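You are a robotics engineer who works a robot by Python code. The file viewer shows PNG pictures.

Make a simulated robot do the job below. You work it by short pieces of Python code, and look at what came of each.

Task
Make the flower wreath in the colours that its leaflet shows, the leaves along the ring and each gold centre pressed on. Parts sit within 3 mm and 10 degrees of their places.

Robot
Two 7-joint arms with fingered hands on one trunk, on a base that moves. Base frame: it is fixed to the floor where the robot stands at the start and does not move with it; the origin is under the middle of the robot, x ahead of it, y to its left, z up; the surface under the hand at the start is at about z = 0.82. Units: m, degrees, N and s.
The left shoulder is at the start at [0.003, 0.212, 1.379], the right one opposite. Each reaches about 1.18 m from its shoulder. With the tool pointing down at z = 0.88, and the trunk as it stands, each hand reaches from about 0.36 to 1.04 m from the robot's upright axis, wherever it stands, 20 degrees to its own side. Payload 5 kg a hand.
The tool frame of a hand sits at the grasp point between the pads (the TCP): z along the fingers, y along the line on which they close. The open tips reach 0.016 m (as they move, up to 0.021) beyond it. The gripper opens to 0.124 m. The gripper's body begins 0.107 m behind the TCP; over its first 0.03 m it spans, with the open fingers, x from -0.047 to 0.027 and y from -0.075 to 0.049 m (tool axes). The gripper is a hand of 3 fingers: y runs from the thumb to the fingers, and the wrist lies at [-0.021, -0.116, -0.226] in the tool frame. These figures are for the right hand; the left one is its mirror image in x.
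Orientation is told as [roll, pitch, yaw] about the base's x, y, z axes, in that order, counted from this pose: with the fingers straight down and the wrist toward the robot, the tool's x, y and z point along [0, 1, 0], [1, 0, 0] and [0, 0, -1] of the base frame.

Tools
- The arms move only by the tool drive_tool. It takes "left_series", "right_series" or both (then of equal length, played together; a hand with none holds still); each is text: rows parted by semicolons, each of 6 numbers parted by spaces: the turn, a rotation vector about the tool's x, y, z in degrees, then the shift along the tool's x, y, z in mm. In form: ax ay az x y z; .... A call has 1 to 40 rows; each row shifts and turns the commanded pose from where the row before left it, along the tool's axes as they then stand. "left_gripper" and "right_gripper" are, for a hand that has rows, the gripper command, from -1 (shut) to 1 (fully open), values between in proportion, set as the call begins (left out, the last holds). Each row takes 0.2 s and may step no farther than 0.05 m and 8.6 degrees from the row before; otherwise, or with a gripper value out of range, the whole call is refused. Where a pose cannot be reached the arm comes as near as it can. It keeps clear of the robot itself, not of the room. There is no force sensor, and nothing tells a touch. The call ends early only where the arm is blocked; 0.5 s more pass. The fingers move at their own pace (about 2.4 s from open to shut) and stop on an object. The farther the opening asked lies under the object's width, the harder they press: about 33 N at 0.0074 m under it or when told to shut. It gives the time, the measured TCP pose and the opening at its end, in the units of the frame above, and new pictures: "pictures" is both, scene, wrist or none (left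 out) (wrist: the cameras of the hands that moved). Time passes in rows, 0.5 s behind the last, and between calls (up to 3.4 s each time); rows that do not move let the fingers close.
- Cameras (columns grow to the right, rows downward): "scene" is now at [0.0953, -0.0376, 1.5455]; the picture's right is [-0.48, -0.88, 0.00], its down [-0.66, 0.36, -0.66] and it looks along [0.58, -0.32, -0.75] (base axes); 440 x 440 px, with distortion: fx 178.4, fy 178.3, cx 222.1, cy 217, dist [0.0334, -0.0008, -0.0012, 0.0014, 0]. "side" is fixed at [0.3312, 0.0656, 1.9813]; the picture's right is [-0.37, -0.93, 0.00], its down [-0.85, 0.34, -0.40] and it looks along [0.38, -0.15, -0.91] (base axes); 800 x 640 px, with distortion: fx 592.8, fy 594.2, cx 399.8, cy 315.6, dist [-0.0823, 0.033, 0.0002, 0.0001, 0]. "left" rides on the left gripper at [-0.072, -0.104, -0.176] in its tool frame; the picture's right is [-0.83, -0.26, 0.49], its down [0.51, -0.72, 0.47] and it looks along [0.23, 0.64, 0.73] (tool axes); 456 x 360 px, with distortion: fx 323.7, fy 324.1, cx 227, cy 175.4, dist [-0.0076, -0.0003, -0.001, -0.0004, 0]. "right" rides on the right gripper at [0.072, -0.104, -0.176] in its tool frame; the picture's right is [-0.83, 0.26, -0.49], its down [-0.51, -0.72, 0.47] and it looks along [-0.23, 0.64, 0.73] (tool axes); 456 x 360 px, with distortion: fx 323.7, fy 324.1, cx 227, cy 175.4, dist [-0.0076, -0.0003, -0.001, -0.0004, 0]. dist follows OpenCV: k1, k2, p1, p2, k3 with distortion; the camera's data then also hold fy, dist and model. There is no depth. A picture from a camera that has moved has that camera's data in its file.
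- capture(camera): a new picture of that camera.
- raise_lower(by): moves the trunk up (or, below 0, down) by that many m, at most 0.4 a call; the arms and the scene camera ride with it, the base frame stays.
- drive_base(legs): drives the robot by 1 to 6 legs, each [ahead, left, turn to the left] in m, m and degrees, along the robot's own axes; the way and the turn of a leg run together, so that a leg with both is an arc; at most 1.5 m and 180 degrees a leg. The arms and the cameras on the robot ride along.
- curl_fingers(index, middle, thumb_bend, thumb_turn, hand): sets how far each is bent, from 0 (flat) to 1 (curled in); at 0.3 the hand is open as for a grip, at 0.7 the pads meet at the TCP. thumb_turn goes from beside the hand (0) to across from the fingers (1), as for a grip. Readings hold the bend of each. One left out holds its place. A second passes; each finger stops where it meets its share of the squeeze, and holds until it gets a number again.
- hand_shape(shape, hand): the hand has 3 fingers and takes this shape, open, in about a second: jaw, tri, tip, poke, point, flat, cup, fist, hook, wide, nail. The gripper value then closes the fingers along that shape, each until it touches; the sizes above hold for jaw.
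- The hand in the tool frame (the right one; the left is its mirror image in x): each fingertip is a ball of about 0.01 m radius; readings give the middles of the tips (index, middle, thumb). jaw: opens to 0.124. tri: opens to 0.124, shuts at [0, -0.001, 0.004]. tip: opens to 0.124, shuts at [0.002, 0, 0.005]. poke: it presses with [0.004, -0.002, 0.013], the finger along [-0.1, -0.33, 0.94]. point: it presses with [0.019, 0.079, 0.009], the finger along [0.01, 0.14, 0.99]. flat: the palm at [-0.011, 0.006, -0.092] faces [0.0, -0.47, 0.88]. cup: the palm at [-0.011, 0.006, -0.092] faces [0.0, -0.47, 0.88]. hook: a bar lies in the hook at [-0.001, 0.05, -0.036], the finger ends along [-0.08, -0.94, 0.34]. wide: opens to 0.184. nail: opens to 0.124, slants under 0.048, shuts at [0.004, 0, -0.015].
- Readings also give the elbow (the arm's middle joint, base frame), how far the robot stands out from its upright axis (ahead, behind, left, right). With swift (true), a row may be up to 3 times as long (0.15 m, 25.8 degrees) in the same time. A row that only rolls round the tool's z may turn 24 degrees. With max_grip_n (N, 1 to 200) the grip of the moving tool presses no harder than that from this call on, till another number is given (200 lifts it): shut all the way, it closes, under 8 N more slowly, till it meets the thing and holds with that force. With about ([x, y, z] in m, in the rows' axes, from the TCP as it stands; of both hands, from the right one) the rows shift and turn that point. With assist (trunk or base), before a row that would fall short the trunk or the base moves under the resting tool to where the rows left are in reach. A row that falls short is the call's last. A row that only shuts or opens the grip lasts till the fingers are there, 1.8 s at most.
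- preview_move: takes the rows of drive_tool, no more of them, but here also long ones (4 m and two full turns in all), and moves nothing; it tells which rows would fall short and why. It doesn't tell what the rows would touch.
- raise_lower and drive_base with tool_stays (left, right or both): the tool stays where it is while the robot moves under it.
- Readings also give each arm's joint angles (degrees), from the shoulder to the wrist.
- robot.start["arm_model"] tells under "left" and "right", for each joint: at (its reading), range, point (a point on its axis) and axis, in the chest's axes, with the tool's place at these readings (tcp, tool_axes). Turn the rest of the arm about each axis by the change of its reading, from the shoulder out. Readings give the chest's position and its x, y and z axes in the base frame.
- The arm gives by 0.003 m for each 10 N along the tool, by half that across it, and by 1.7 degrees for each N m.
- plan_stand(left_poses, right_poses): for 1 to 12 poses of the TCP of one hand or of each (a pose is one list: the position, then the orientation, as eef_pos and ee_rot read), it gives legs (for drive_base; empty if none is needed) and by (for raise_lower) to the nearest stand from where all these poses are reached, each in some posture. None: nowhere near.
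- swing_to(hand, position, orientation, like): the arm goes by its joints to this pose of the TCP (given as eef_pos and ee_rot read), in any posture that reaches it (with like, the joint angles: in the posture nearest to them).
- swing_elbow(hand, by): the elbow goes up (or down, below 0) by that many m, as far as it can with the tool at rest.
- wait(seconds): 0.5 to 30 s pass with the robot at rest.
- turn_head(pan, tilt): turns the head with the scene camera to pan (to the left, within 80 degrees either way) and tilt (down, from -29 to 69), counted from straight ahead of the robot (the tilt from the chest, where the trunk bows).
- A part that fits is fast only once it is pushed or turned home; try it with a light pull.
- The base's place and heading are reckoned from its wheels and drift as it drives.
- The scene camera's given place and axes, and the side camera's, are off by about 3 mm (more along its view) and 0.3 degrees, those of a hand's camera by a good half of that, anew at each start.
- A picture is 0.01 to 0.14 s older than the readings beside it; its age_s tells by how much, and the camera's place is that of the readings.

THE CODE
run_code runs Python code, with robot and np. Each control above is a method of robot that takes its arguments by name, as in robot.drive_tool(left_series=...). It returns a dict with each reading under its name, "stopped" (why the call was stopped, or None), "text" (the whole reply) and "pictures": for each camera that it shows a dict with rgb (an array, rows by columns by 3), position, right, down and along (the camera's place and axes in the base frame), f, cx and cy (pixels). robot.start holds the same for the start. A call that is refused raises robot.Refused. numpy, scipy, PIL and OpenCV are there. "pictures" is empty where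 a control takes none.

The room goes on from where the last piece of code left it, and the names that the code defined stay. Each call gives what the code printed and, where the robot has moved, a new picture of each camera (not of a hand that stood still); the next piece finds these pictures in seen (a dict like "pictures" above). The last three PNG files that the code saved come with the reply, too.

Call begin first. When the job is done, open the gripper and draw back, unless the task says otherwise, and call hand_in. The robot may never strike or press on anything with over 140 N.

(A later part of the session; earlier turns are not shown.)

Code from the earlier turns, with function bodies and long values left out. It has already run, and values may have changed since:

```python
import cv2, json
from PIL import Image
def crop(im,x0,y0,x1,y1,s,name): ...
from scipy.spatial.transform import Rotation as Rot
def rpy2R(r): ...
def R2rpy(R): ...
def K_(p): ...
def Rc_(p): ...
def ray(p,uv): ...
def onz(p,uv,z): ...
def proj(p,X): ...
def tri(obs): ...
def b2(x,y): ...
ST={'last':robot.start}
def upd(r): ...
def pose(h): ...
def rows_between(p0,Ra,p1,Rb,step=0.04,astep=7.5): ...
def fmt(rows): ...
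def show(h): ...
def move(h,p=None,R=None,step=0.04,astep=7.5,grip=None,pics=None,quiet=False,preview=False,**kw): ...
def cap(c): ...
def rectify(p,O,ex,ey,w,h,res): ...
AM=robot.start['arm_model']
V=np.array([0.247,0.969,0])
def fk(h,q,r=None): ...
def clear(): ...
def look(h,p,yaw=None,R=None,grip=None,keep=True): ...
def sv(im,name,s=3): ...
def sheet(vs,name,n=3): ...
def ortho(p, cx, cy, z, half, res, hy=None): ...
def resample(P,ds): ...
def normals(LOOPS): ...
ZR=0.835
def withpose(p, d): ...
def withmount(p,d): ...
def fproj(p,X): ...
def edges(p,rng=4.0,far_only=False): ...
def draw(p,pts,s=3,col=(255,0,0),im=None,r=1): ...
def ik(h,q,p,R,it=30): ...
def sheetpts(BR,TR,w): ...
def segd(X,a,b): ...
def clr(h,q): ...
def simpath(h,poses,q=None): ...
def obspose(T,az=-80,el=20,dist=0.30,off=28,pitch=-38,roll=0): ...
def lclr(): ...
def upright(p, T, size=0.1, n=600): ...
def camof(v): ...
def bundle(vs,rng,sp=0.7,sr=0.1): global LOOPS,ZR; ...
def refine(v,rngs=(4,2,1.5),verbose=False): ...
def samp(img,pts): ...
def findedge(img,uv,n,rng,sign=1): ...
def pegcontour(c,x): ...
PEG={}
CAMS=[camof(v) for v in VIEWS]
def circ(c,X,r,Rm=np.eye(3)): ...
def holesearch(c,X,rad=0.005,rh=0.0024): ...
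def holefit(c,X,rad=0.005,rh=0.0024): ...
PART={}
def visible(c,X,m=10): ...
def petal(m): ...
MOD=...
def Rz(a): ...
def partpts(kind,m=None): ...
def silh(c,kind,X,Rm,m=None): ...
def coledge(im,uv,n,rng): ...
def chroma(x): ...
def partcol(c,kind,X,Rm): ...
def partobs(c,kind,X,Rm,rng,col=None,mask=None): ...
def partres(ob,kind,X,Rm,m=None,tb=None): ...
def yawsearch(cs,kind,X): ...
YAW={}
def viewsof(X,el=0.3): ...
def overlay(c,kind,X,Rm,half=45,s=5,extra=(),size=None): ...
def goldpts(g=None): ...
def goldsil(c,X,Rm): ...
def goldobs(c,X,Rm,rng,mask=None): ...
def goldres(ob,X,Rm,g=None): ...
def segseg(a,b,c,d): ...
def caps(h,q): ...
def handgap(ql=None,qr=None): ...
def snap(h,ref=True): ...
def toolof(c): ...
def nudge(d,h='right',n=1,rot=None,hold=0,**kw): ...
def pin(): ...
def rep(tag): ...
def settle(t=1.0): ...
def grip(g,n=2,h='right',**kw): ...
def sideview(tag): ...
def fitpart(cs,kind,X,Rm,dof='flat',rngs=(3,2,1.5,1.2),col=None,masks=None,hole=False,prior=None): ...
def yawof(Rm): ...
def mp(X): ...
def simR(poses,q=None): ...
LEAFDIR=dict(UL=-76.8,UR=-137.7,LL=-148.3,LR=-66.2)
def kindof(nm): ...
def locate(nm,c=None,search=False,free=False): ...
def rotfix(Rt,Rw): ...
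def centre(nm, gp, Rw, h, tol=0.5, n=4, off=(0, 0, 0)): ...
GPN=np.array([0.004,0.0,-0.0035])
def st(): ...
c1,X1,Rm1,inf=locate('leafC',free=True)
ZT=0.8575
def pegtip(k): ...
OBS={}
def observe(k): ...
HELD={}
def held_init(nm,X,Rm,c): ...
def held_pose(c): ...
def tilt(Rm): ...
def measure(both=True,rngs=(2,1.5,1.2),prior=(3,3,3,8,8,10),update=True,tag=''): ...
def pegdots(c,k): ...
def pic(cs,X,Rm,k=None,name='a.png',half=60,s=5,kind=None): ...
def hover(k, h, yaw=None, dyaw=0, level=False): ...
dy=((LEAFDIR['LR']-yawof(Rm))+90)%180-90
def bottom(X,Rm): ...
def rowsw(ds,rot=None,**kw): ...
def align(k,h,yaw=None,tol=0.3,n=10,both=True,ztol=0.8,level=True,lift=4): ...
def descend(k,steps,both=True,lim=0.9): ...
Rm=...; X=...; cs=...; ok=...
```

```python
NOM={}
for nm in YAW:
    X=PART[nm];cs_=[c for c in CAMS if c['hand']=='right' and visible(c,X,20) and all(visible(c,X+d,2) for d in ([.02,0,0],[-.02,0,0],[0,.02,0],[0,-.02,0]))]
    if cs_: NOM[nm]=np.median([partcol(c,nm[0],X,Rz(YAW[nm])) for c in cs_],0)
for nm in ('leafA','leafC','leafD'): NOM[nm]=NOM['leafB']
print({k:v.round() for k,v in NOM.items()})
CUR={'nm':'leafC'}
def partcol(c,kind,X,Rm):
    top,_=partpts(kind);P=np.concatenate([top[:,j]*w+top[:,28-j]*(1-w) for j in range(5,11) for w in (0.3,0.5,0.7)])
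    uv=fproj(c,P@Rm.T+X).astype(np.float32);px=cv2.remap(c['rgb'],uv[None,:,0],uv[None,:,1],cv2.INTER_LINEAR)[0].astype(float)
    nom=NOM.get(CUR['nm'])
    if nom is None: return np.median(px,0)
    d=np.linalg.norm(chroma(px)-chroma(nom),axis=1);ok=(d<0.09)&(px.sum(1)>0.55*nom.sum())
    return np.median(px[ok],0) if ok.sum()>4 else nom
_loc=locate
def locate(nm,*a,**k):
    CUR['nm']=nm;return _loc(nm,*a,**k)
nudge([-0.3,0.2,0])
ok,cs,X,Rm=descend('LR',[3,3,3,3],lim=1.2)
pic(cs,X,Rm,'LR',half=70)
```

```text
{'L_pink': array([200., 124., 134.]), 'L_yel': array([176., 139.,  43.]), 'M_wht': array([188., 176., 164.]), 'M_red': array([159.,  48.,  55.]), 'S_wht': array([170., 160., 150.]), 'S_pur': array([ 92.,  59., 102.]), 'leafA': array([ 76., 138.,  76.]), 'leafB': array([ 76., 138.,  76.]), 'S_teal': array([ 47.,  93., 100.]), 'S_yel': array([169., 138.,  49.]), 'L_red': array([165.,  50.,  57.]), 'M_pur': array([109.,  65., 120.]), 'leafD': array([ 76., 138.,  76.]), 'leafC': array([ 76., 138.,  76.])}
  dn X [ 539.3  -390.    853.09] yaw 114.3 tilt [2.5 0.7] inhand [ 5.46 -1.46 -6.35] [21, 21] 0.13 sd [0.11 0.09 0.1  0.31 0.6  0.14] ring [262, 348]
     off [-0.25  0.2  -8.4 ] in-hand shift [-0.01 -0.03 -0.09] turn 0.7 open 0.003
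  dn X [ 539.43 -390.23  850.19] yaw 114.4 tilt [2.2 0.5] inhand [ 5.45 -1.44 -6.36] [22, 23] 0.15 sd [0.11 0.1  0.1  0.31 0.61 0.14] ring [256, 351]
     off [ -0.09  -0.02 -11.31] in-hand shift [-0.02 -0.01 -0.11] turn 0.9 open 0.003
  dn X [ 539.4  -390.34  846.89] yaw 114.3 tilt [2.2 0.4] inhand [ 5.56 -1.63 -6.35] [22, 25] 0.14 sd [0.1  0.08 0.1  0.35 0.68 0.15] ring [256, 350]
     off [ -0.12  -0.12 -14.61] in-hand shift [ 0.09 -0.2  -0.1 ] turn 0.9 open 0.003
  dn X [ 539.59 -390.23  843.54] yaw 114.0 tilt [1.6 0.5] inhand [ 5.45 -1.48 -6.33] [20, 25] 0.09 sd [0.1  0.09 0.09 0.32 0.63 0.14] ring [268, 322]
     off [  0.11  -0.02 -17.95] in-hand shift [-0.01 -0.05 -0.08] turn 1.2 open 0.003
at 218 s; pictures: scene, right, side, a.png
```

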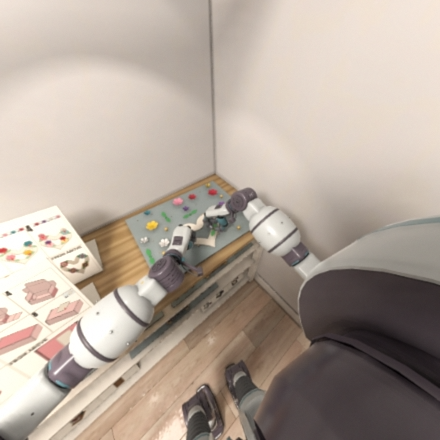

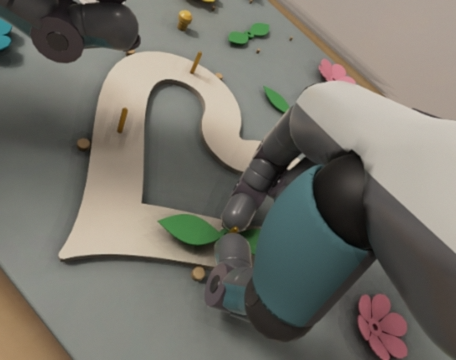

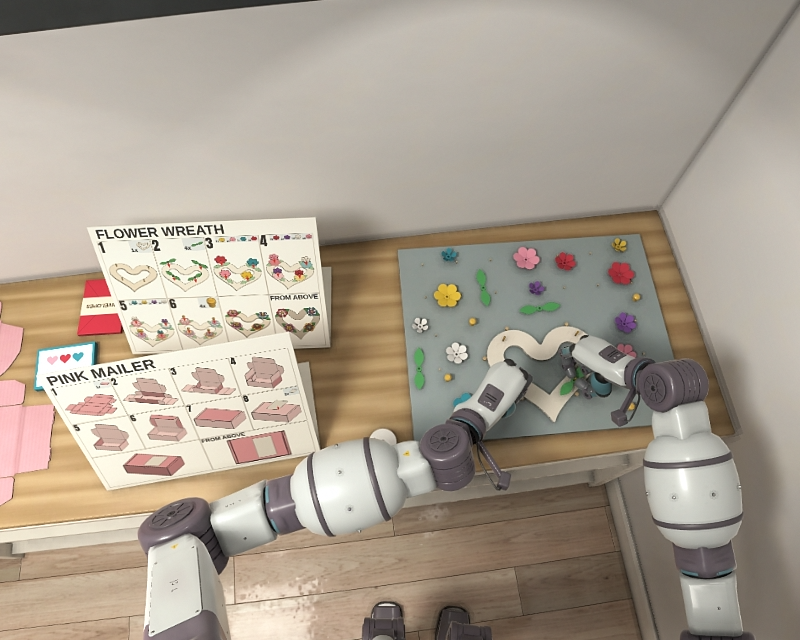

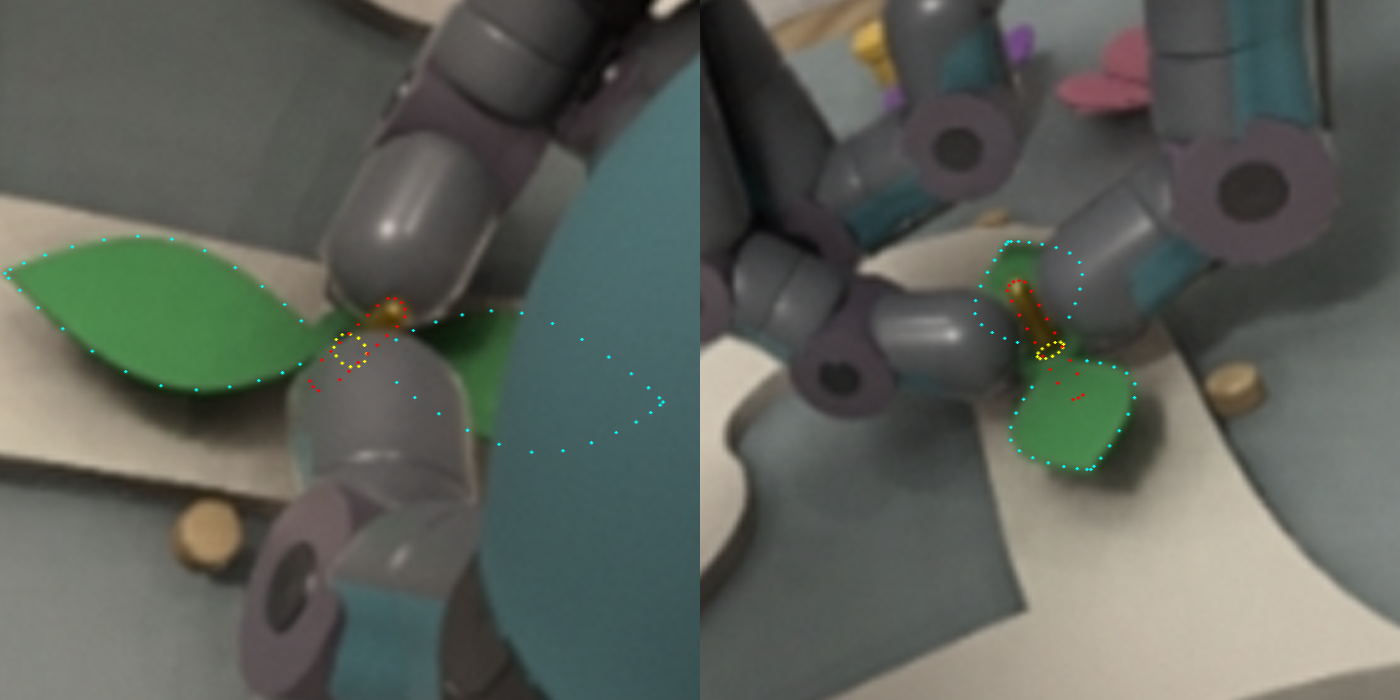

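```python
PLACED={}
def check(k,nm,X,Rm,name='a.png',both=True,half=60,show_=True):
    CUR['nm']=nm;cs=[snap('right')]+([snap('left')] if both else []);kind=kindof(nm)
    X,Rm,inf=fitpart(cs,kind,X,Rm,rngs=(4,3,2,1.5,1.2),prior=(1.5,1.5,4,6,6,15))
    print(' placed',nm,'on',k,'xy off',((X[:2]-PEG[k][:2])*1000).round(2),'z over ring %.2f'%((X[2]-ZR)*1000),'yaw %.1f'%yawof(Rm),'tilt',tilt(Rm).round(1),inf)
    PLACED[nm]=(k,X,Rm)
    if show_: pic(cs,X,Rm,k,name=name,half=half,kind=kind)
    return cs
ok,cs,X,Rm=descend('LR',[4])
grip(-0.72,2);settle(0.5);st()
nudge([0,0,45],n=6);settle(0.8)
cs=check('LR','leafC',np.r_[PEG['LR'][:2],ZR+0.004],Rz(yawof(Rm)),half=70)
```

```text
dn X [ 539.59 -390.29  840.08] yaw 114.2 tilt [2.7 0.9] inhand [ 5.48 -1.45 -6.39] [24, 27] 0.11 sd [0.09 0.09 0.09 0.27 0.54 0.14] ring [271, 335]
     off [  0.03  -0.1  -21.41] in-hand shift [ 0.02  0.02 -0.06] turn 1.1 open 0.003
  pos [0.5412, -0.395, 0.834] [6.0, -0.5, 7.7] open 16.3 idx [  5.1  19.8 -13.8] thb [  3.3 -19.2 -15.5]
 placed leafC on LR xy off [ 0.12 -0.15] z over ring 3.97 yaw 113.5 tilt [-0.4 -0.3] {'n': [24, 35], 'med': 0.12, 'sd': array([0.08, 0.1 , 0.1 , 0.3 , 0.61, 0.11])}
at 224 s; pictures: scene, right, side, a.png
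```

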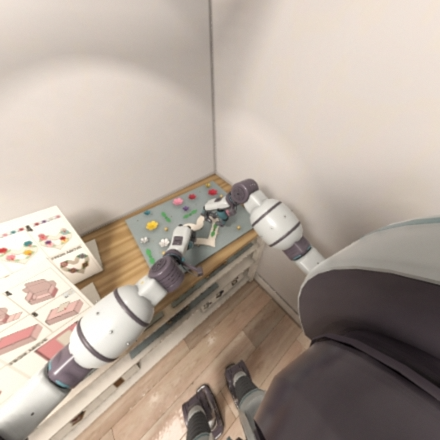

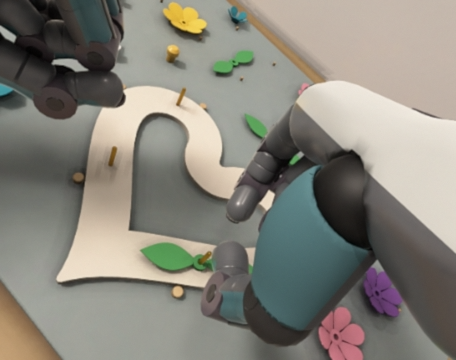

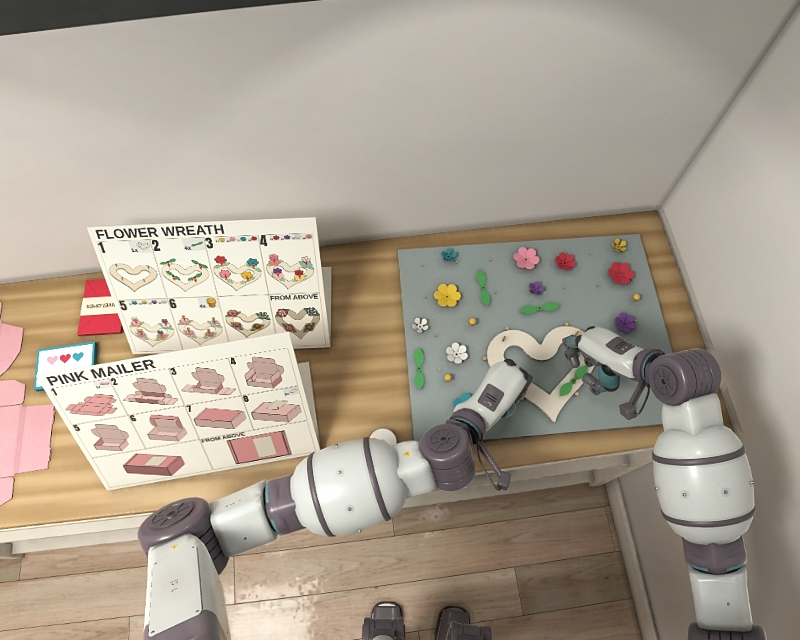

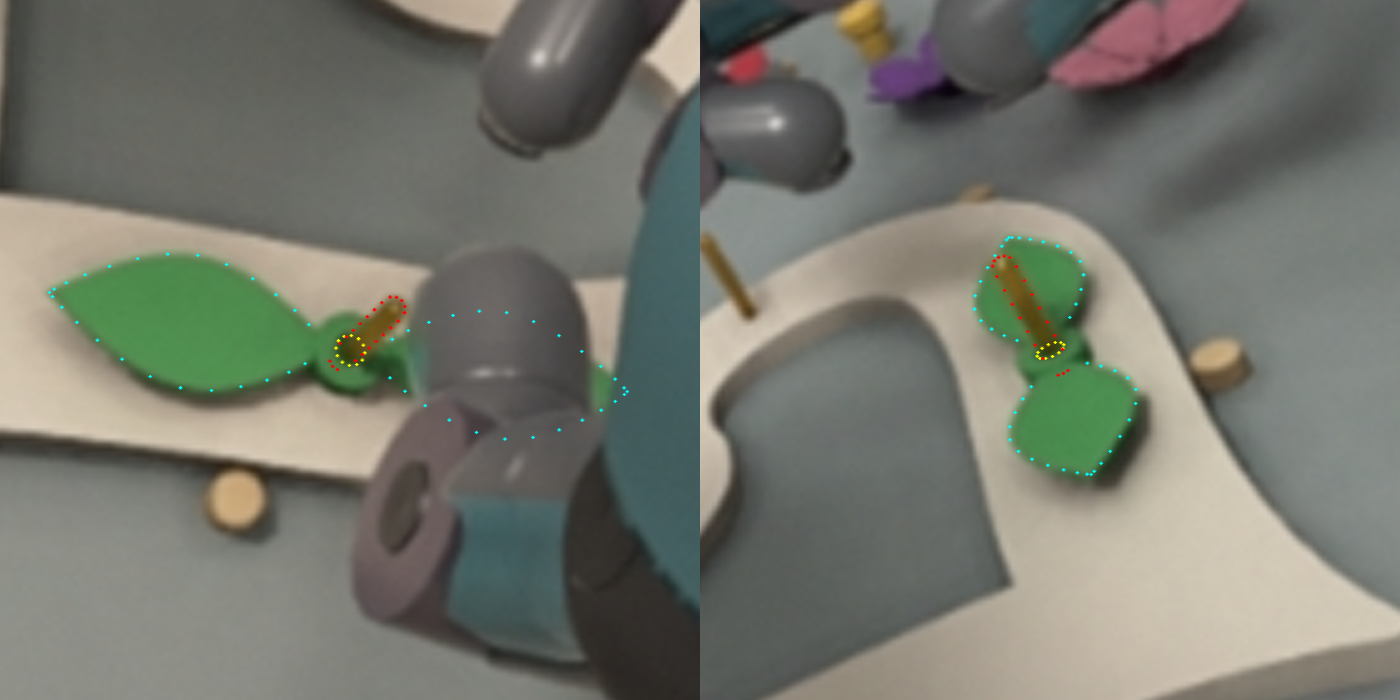

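```python
def go(p,R,force=False,**kw):
    R=rpy2R([0,0,R]) if np.ndim(R)==0 else R
    q=np.array(ST['last']['right_joint angles']);_,p0,Ra,_=fk('right',q);rv=Rot.from_matrix(Ra.T@R).as_rotvec();ev=0;hg=9;lf=9;wv=0;lim=9e9
    rg=np.array(AM['right']['range'])
    for s in np.linspace(0,1,12)[1:]:
        q=ik('right',q,p0+(np.array(p)-p0)*s,Ra@Rot.from_rotvec(rv*s).as_matrix());P=fk('right',q)[0]
        ev=min(ev,P[3]@V);wv=min(wv,P[5]@V);hg=min(hg,handgap(None,q));lf=min(lf,clr('right',q)['leaflet']);lim=min(lim,(q-rg[:,0]).min(),(rg[:,1]-q).min())
    msg='elbow v %.3f z %.2f wrist v %.3f gap %.3f leaflet %.3f limit %.0f'%(ev,P[3][2],wv,hg,lf,lim)
    if not force and (ev<-0.45 or wv<-0.455 or hg<0.015 or lf<0.03 or lim<2): raise RuntimeError('unsafe '+msg+str(q.round()))
    r=move('right',p,R,quiet=True,**kw)
    e=np.linalg.norm(np.array(r['right_eef_pos'])-p)
    print('  go',r['right_eef_pos'],r['right_ee_rot'],msg)
    if e>0.008: raise RuntimeError('fell short '+r['text'][:300])
    return r
def goleft(p,R):
    q=np.array(ST['last']['left_joint angles']);_,p0,Ra,_=fk('left',q);rv=Rot.from_matrix(Ra.T@R).as_rotvec();hg=9;lf=9
    for s in np.linspace(0,1,8)[1:]:
        q=ik('left',q,p0+(np.array(p)-p0)*s,Ra@Rot.from_rotvec(rv*s).as_matrix());hg=min(hg,handgap(q,None));lf=min(lf,clr('left',q)['leaflet'])
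    if hg<0.015 or lf<0.03: raise RuntimeError('left unsafe %.3f %.3f'%(hg,lf))
    return move('left',p,R,quiet=True)
def observe(k):
    p,R=OBS[k];p0,R0_=pose('left')
    if np.linalg.norm(p-p0)>0.01:
        if p0[2]<0.92: goleft(p0+[0,0,0.02],R0_)
        goleft(p+[0,0,0.02],R);goleft(p,R)
    print('  left',ST['last']['left_eef_pos'],'leaflet',lclr()['leaflet'],'gap',handgap())
PARK=(np.array([0.535,-0.09,1.0]),rpy2R([0,-36,-55]))
def park():
    p0,R0_=pose('left')
    if p0[2]<0.92: goleft(p0+[0,0,0.025],R0_)
    goleft(*PARK);print('  parked',ST['last']['left_eef_pos'])
def up(z=0.90):
    p,R=pose('right')
    if p[2]<z-0.003: nudge([0,0,(z-p[2])*1000],n=max(1,int((z-p[2])/0.012)))
def hover(k,h,yaw=None,dyaw=0):
    p0,R=pose('right')
    if yaw is not None: R=rpy2R([0,0,yaw])
    R=Rz(dyaw)@R
    return go(pegtip(k)+[0,0,h]-R@HELD['p'],R)
def zoom(cs,name='a.png',box=(170,310,150,290),s=3):
    Image.fromarray(np.hstack([cv2.resize(c['rgb'][box[0]:box[1],box[2]:box[3]],None,fx=s,fy=s,interpolation=cv2.INTER_CUBIC) for c in cs])).save(name)
def leaf_over(nm,yaw):
    Rw=rpy2R([0,0,yaw]);X=PART[nm];up()
    go(X-Rw@GPN+[0,0,0.07],Rw);go(X-Rw@GPN+[0,0,0.018],Rw);settle()
    c,X,Rm,d=centre(nm,GPN,Rw,0.016,tol=0.8)
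    return c,X,Rm,d
def leaf_take(nm,d):
    nudge([d[0]*.6,d[1]*.6,d[2]-16],n=3);settle(0.6)
    c0,X0,Rm0,inf=locate(nm,free=True);t,Rt=toolof(c0);p=(X0-t)@Rt*1000;print('  hub in tool',p.round(2));st()
    nudge([0,0,-np.clip(p[2]+8.7,3.5,6.5)],n=2);settle(0.6);st()
    c1,X1,Rm1,inf=locate(nm,free=True);t,Rt=toolof(c1);print('  hub in tool',((X1-t)@Rt*1000).round(2))
    grip(-1,1,max_grip_n=5);settle(0.8);st();c2=snap('right')
    nudge([0,0,24],n=4);settle(0.8);st()
    held_init(nm,X1,Rm1,c1);HELD['p']=np.array([0.0048,-0.0013,-0.0068])
    cs,X,Rm=measure(False,rngs=(6,4,3,2,1.5),prior=(1.5,1.5,1,4,4,15))
    zoom([c1,c2,cs[0]]);return cs,X,Rm
up();park()
c,X,Rm,d=leaf_over('leafA',76)
Image.fromarray(overlay(c,'l',X,Rm,90,4)).save('a.png')
```

```text
parked [0.5323, -0.09, 1.0024]
  go [0.8047, -0.3095, 0.8949] [0.0, -0.2, 76.5] elbow v -0.342 z 1.12 wrist v -0.331 gap 0.178 leaflet 0.264 limit 24
  go [0.802, -0.3122, 0.8496] [-0.1, 0.0, 76.0] elbow v -0.234 z 1.11 wrist v -0.219 gap 0.164 leaflet 0.266 limit 24
  leafA [ 800.8 -310.2  832.3] yaw 166.2 [21] 0.1 ring 35 err [ 0.97  0.59 -5.54] [-0.1  0.   0.1]
  leafA [ 800.9 -310.4  832.4] yaw 166.1 [22] 0.09 ring 35 err [-0.41 -0.56 -0.55] [-0.   0.   0.1]
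at 234 s; pictures: scene, right, left, side, a.png
```

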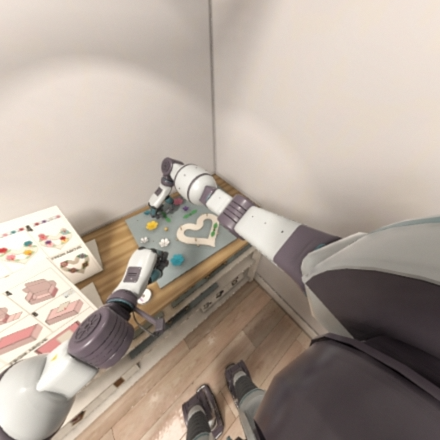

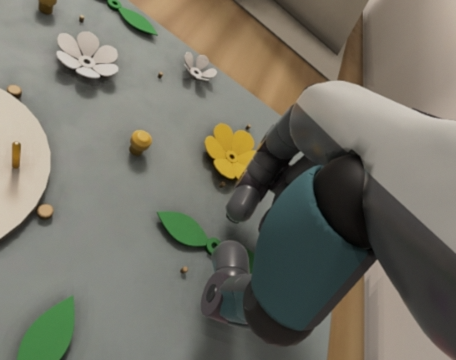

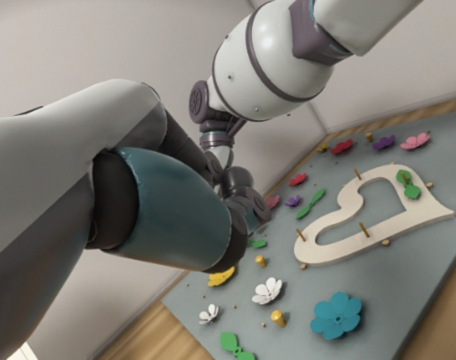

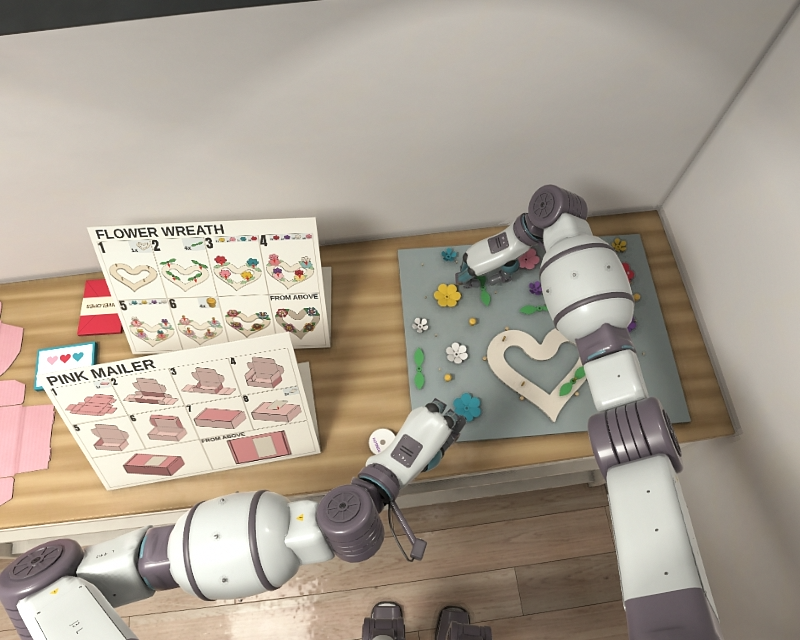

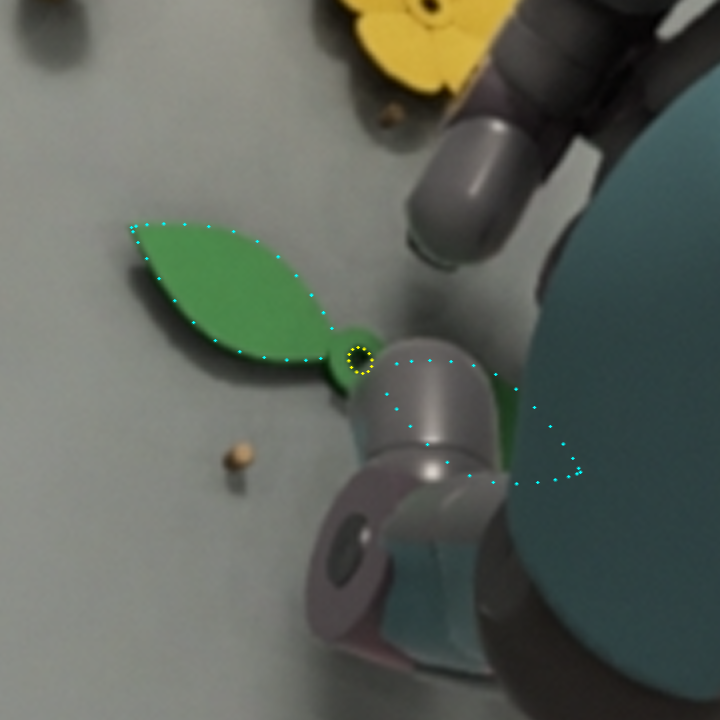

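```python
cs,X,Rm=leaf_take('leafA',d)
def leaf_carry(k,Rm,near):
    up(0.90);cur=R2rpy(pose('right')[1])[2]
    dy=((LEAFDIR[k]-yawof(Rm))+90)%180-90
    dy=min([dy-180,dy,dy+180],key=lambda a:abs(cur+a-near))
    hover(k,0.045,dyaw=dy);observe(k);hover(k,0.014);settle()
    return measure(True,rngs=(4,3,2,1.5,1.2))
if ST['last']['right_opening']>0.002:
    cs,X,Rm=leaf_carry('UL',Rm,13);pic(cs,X,Rm,'UL',half=70,name='b.png')
```

```text
hub in tool [ 4.31 -0.08 -3.76]
  pos [0.8055, -0.3104, 0.8283] [-0.1, 0.0, 76.0] open 16.2 idx [  5.1  19.8 -13.8] thb [  3.3 -19.2 -15.5]
  pos [0.8064, -0.3101, 0.824] [0.0, 0.0, 75.9] open 17.4 idx [  5.7  17.9 -15.7] thb [  3.3 -19.2 -15.5]
  hub in tool [ 4.6  -0.76 -8.41]
  pos [0.806, -0.3102, 0.8242] [-0.1, 0.0, 76.0] open 5.3 idx [  5.1  12.1 -14.8] thb [  3.4 -14.2 -17.3]
  pos [0.8045, -0.3107, 0.846] [-0.1, 0.0, 76.0] open 4.7 idx [  6.4  12.1 -13.4] thb [  3.4 -14.2 -17.3]
   X [ 799.71 -312.26  855.95] yaw 157.8 tilt [ 0.9 -1.8] inhand [ 5.36 -1.47 -8.04] [21] 0.15 sd [0.32 0.41 0.75 0.9  1.45 1.04] ring [33]
  go [0.676, -0.2998, 0.8939] [0.0, -0.1, 21.1] elbow v -0.291 z 0.98 wrist v -0.226 gap 0.133 leaflet 0.265 limit 25
  left [0.6788, -0.1544, 0.8844] leaflet 0.065 gap 0.07
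  go [0.6756, -0.3017, 0.8637] [-0.1, 0.2, 21.2] elbow v -0.290 z 0.98 wrist v -0.208 gap 0.070 leaflet 0.289 limit 37
   X [ 672.89 -296.39  871.46] yaw 102.4 tilt [ 0.4 -1.3] inhand [ 5.12 -1.76 -8.25] [19, 17] 0.1 sd [0.16 0.11 0.23 0.41 0.47 0.25] ring [89, 133]
at 249 s; pictures: scene, right, left, side, a.png, b.png
```

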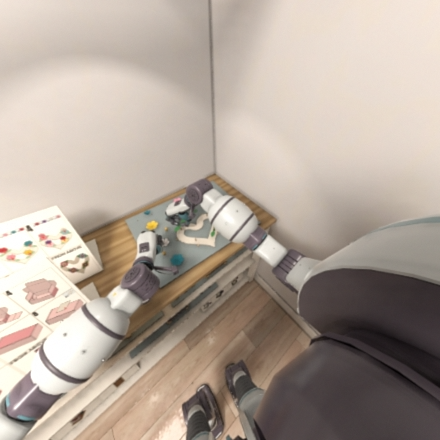

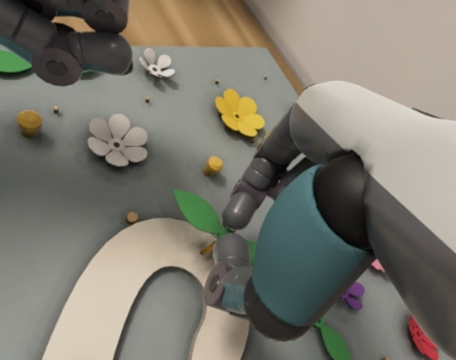

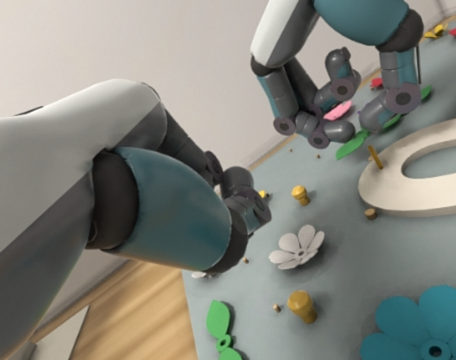

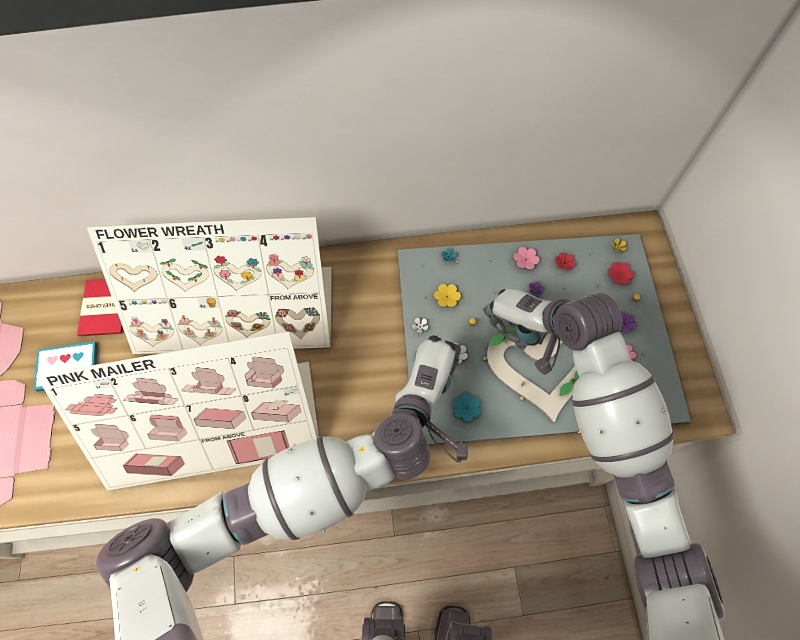

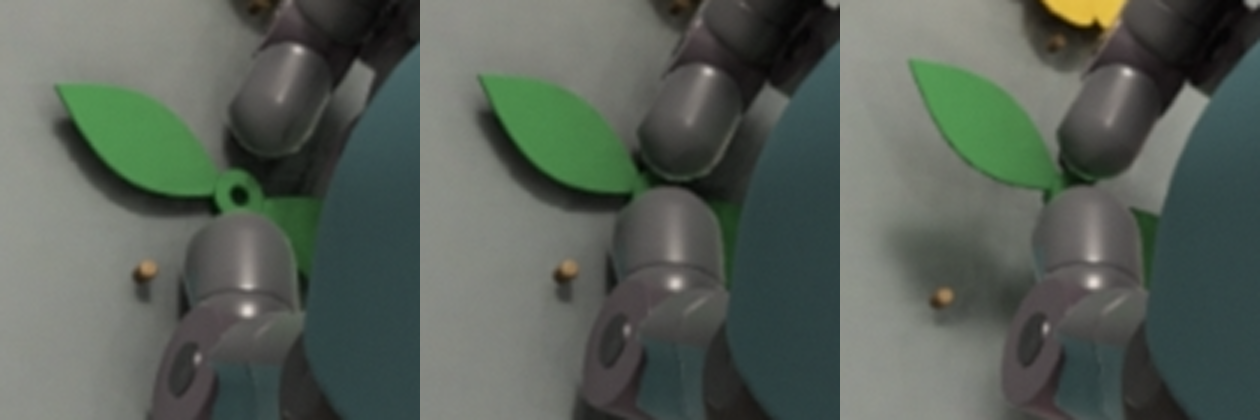

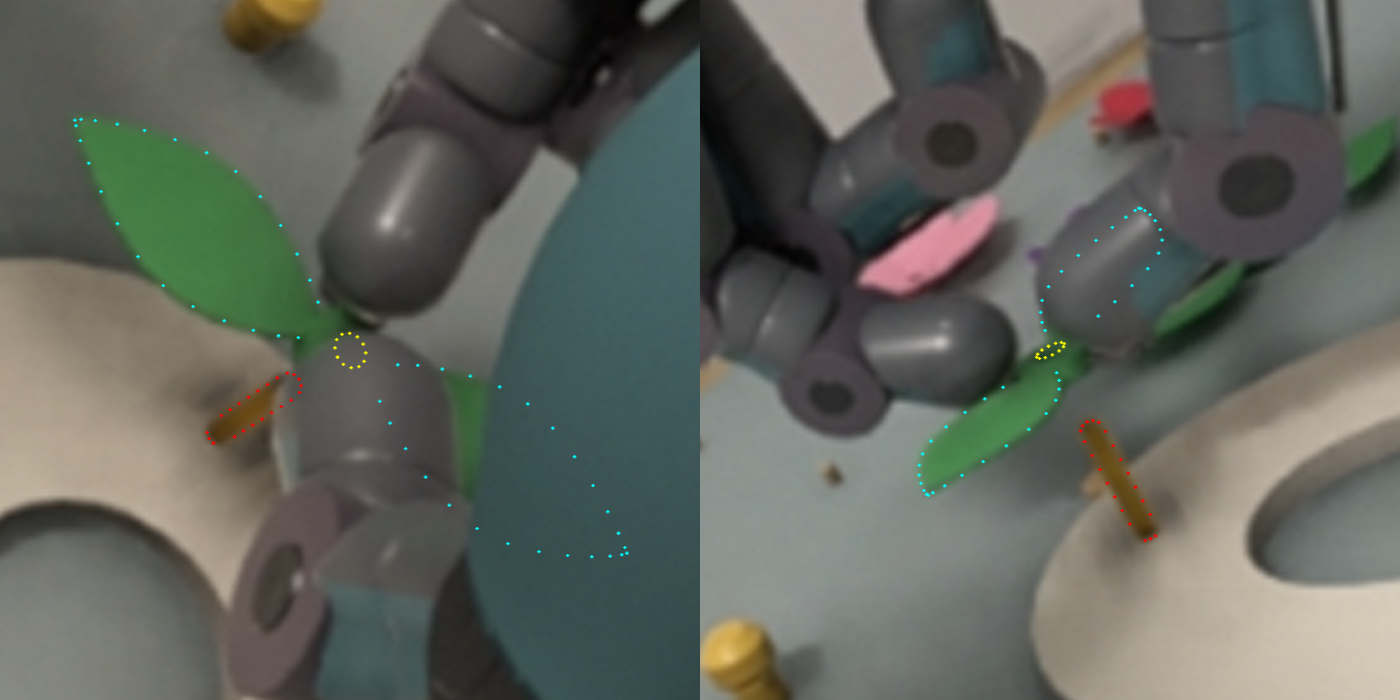

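```python
def measure(both=True,rngs=(2.5,1.5,1.2),prior=(3,3,3,8,8,10),update=True,tag='',quiet=False):
    CUR['nm']=HELD['nm']
    cr=snap('right');cs=[cr]+([snap('left')] if both else [])
    X,Rm=held_pose(cr)
    X,Rm,inf=fitpart(cs,HELD['kind'],X,Rm,rngs=rngs,prior=prior)
    t,Rt=toolof(cr);p=(X-t)@Rt;HELD['inf']=inf
    HELD['txt']='yaw %.1f tilt %s inhand %s n %s med %s'%(yawof(Rm),tilt(Rm).round(1),(p*1000).round(1),inf['n'],inf['med'])
    if not quiet: print(' ',tag,'X',(X*1000).round(2),HELD['txt'],'sd',inf['sd'],'ring',[c['n'] for c in cs])
    if update: HELD['p']=p;HELD['R']=Rt.T@Rm
    return cs,X,Rm
def align(k,h,yaw=None,tol=0.3,n=12,both=True,ztol=0.8,level=True,lift=4,tl=2.0):
    per=360/MOD[HELD['kind']]['n'] if HELD['kind'] in MOD else 360
    for i in range(n):
        cs,X,Rm=measure(both,quiet=True);B=bottom(X,Rm)
        d=(pegtip(k)+[0,0,h]-B)*1000;rv=np.degrees(np.cross(Rm[:,2],[0,0,1.]))*level
        if yaw is not None: rv[2]=(yaw-yawof(Rm)+per/2)%per-per/2
        big=np.linalg.norm(rv[:2])>tl or abs(rv[2])>1.5
        print('   err',d.round(2),HELD['txt'])
        if min(HELD['inf']['n'])<8 or HELD['inf']['med']>0.35: print('   weak fit');return False,cs,X,Rm
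        if not big and np.hypot(*d[:2])<tol+0.015*i and abs(d[2])<ztol: return True,cs,X,Rm
        if i==n-1: break
        t,Rt=toolof(cs[0]);g=np.where(np.abs(d)>1.0,1.0,0.8);d=d*g
        if np.linalg.norm(rv)>8: rv*=8/np.linalg.norm(rv)
        dn=-lift+min(d[2],0)
        rowsw([[d[0],d[1],lift+max(d[2],0)],[0,0,0],[0,0,0]]+[[0,0,dn/3]]*3,rot=rv if big else None,about=list((B-t)@Rt));settle(1.0)
    return False,cs,X,Rm
def descend(k,depths,both=True,lim=0.9,alim=6,B=None):
    # depths: wanted depth (mm) of the part's bottom under the peg tip
    p0=HELD['p'].copy();R0_=HELD['R'].copy()
    out=measure(both,quiet=True);off=(bottom(*out[1:])-pegtip(k))*1000
    for dep in depths:
        s=max(0.5,off[2]+dep);lat=-off[:2]*0.6 if (off[2]<-2.5 and np.hypot(*off[:2])>0.3) else np.zeros(2)
        nudge([*np.clip(lat,-.5,.5),-s],n=max(1,int(s/1.5)));settle(0.8)
        out=measure(both,quiet=True);cs,X,Rm=out;off=(bottom(X,Rm)-pegtip(k))*1000
        dp=(HELD['p']-p0)*1000;da=np.degrees(np.linalg.norm(Rot.from_matrix(HELD['R']@R0_.T).as_rotvec()))
        print('   off',off.round(2),'shift',dp.round(2),'turn %.1f'%da,'open',ST['last']['right_opening'],HELD['inf']['n'],HELD['inf']['med'])
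        if abs(dp[2])>lim or da>alim: print('     contact?');return False,*out
    return True,*out
def leaf_place(k):
    nm=HELD['nm']
    ok,cs,X,Rm=align(k,0.005,yaw=LEAFDIR[k],tol=0.8)
    if ok: ok,cs,X,Rm=align(k,0.0012,yaw=LEAFDIR[k])
    if ok: ok,cs,X,Rm=descend(k,[1.5,3.5,6,11,16,21])
    if not ok: pic(cs,X,Rm,k,half=70);return False
    grip(-0.72,2);settle(0.5)
    nudge([0,0,45],n=6);settle(0.8)
    check(k,nm,np.r_[PEG[k][:2],ZR+0.004],Rz(yawof(Rm)),half=70,);return True
print(leaf_place('UL'))
```

```text
err [-0.2   0.65 -5.  ] yaw 102.4 tilt [ 0.4 -1.1] inhand [ 5.  -1.7 -8.2] n [18, 20] med 0.13
   err [ 1.82 -0.14  1.45] yaw 102.6 tilt [ 0.1 -1.8] inhand [ 5.2 -1.6 -8. ] n [19, 18] med 0.11
   err [ 1.08 -0.04 -0.21] yaw 102.5 tilt [ 0.1 -1.6] inhand [ 5.1 -1.6 -8. ] n [13, 18] med 0.14
   err [-0.27  0.38 -0.4 ] yaw 102.5 tilt [ 0.2 -1.5] inhand [ 5.  -1.6 -8.1] n [14, 20] med 0.14
   err [-0.34  0.34 -4.09] yaw 102.6 tilt [-0.8 -1.9] inhand [ 5.  -1.6 -8. ] n [17, 20] med 0.15
   err [0.63 0.02 1.01] yaw 103.1 tilt [ 0.7 -0.8] inhand [ 5.2 -1.8 -8. ] n [17, 17] med 0.1
   err [ 0.17  0.32 -1.17] yaw 103.1 tilt [1.7 0.3] inhand [ 5.  -1.5 -7.8] n [14, 13] med 0.19
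   err [-0.57 -0.48 -0.39] yaw 102.9 tilt [1.  0.1] inhand [ 5.4 -1.9 -8.3] n [19, 16] med 0.12
   err [-0.69 -0.67  0.21] yaw 102.9 tilt [ 0.9 -0.1] inhand [ 5.4 -1.7 -8.1] n [18, 20] med 0.14
   err [0.18 1.8  0.15] yaw 102.8 tilt [-0.2 -1.2] inhand [ 5.1 -1.5 -7.5] n [21, 16] med 0.17
   err [ 1.08 -0.49  0.15] yaw 102.6 tilt [ 1.  -0.2] inhand [ 5.3 -1.9 -8.1] n [20, 16] med 0.17
   err [-0.71 -0.34 -0.43] yaw 103.0 tilt [ 0.9 -0.1] inhand [ 5.3 -1.6 -8.1] n [17, 20] med 0.16
   err [-0.48 -0.13  0.08] yaw 102.3 tilt [1.3 0.5] inhand [ 5.3 -1.8 -8.2] n [20, 16] med 0.14
   err [0.32 0.44 0.01] yaw 102.7 tilt [1.5 0.2] inhand [ 5.3 -1.7 -8. ] n [16, 15] med 0.12
   err [ 0.67  0.33 -0.96] yaw 102.5 tilt [0.8 0.6] inhand [ 5.5 -1.9 -8.5] n [19, 20] med 0.16
   err [ 0.22 -0.04 -0.4 ] yaw 102.5 tilt [0.8 0.4] inhand [ 5.5 -2.1 -8.6] n [22, 17] med 0.15
   off [ 0.2   0.04 -1.58] shift [-0.11  0.42  0.67] turn 0.7 open 0.0044 [21, 19] 0.18
   off [ 0.32 -0.02 -3.73] shift [-0.19  0.55  0.87] turn 0.8 open 0.0044 [17, 17] 0.21
   off [ 0.   -0.2  -6.12] shift [-0.27  0.37  0.77] turn 0.9 open 0.0044 [23, 15] 0.18
   off [ -0.1   -0.24 -12.16] shift [-0.18  0.2   0.81] turn 0.5 open 0.0044 [22, 21] 0.14
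   off [ -0.23   0.05 -15.55] shift [0.   0.28 0.79] turn 1.8 open 0.0044 [23, 18] 0.11
   off [  0.29  -0.   -20.94] shift [-0.16  0.46  1.14] turn 2.3 open 0.0044 [23, 19] 0.12
     contact?
False
at 293 s; pictures: scene, right, side, a.png
```

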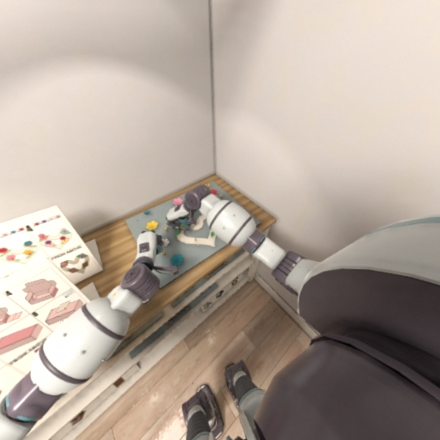

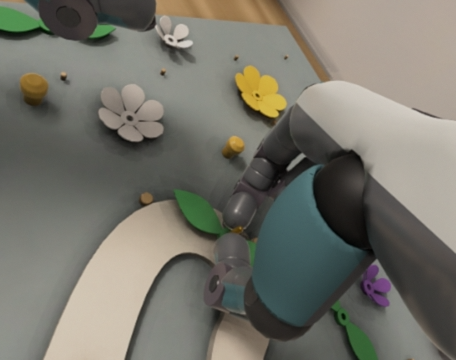

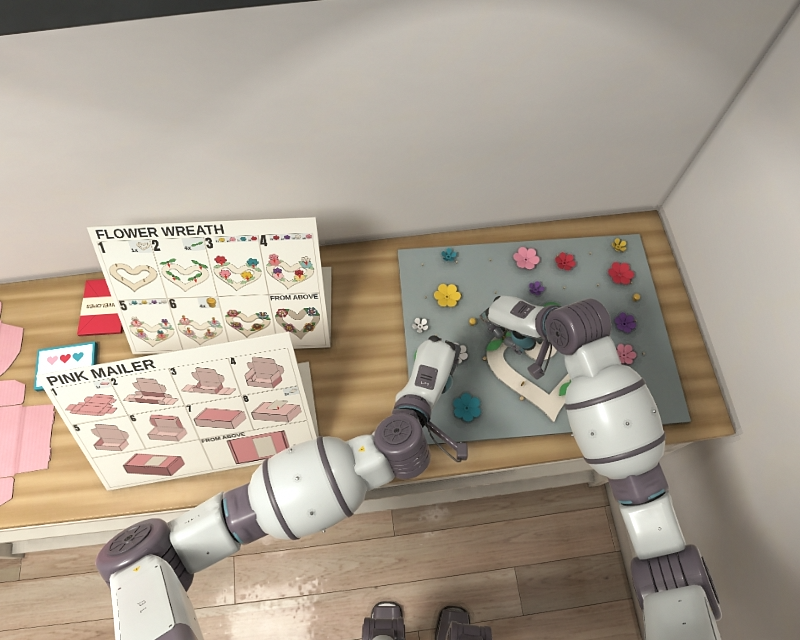

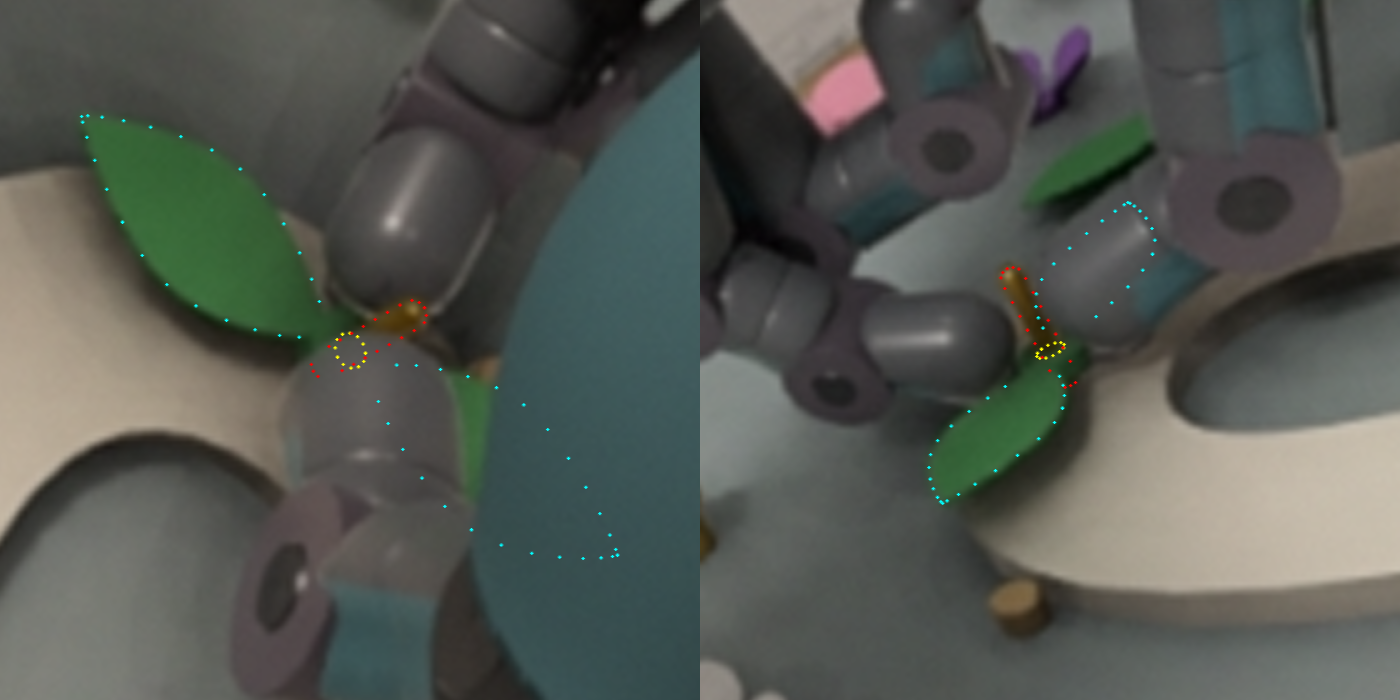

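```python
def descend(k,depths,both=True,lim=1.0,alim=7):
    p0=HELD['p'].copy();R0_=HELD['R'].copy()
    out=measure(both,quiet=True);off=(bottom(*out[1:])-pegtip(k))*1000;p0=(p0+HELD['p'])/2
    for dep in depths:
        s=max(0.5,off[2]+dep);lat=-off[:2]*0.6 if (off[2]<-2.5 and np.hypot(*off[:2])>0.3) else np.zeros(2)
        nudge([*np.clip(lat,-.5,.5),-s],n=max(1,int(s/1.5)));settle(0.8)
        out=measure(both,quiet=True);cs,X,Rm=out;off=(bottom(X,Rm)-pegtip(k))*1000
        dp=(HELD['p']-p0)*1000;da=np.degrees(np.linalg.norm(Rot.from_matrix(HELD['R']@R0_.T).as_rotvec()))
        print('   off',off.round(2),'shift',dp.round(2),'turn %.1f'%da,'open',ST['last']['right_opening'],HELD['inf']['n'],HELD['inf']['med'])
        if -dp[2]>lim or da>alim: print('     contact?');return False,*out
    return True,*out
grip(-0.72,2);settle(0.5);nudge([0,0,45],n=6);settle(0.8)
cs=check('UL','leafA',np.r_[PEG['UL'][:2],ZR+0.004],Rz(LEAFDIR['UL']),half=70,name='b.png')
up();park()
c,X,Rm,d=leaf_over('leafD',78)
Image.fromarray(overlay(c,'l',X,Rm,110,3)).save('a.png')
```

```text
placed leafA on UL xy off [-0.19 -0.07] z over ring 4.02 yaw -76.2 tilt [0.2 0.2] {'n': [21, 31], 'med': 0.13, 'sd': array([0.13, 0.12, 0.12, 0.21, 0.52, 0.13])}
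  parked [0.5367, -0.0897, 1.0023]
  go [0.6857, -0.109, 0.8997] [-0.1, 0.3, 78.3] elbow v -0.293 z 1.01 wrist v -0.191 gap 0.063 leaflet 0.125 limit 24
  go [0.6839, -0.1102, 0.8458] [-0.1, -0.4, 77.7] elbow v -0.236 z 1.00 wrist v -0.053 gap 0.053 leaflet 0.115 limit 25
  leafD [ 680.6 -111.   832.5] yaw 158.8 [20] 0.16 ring 0 err [ 1.18 -1.07 -0.88] [-0.3  0.2  0.3]
  leafD [ 680.6 -110.8  832.2] yaw 158.5 [20] 0.05 ring 0 err [-0.76 -0.14  0.11] [-0.4  0.3  0.4]
at 306 s; pictures: scene, right, left, side, b.png, a.png
```

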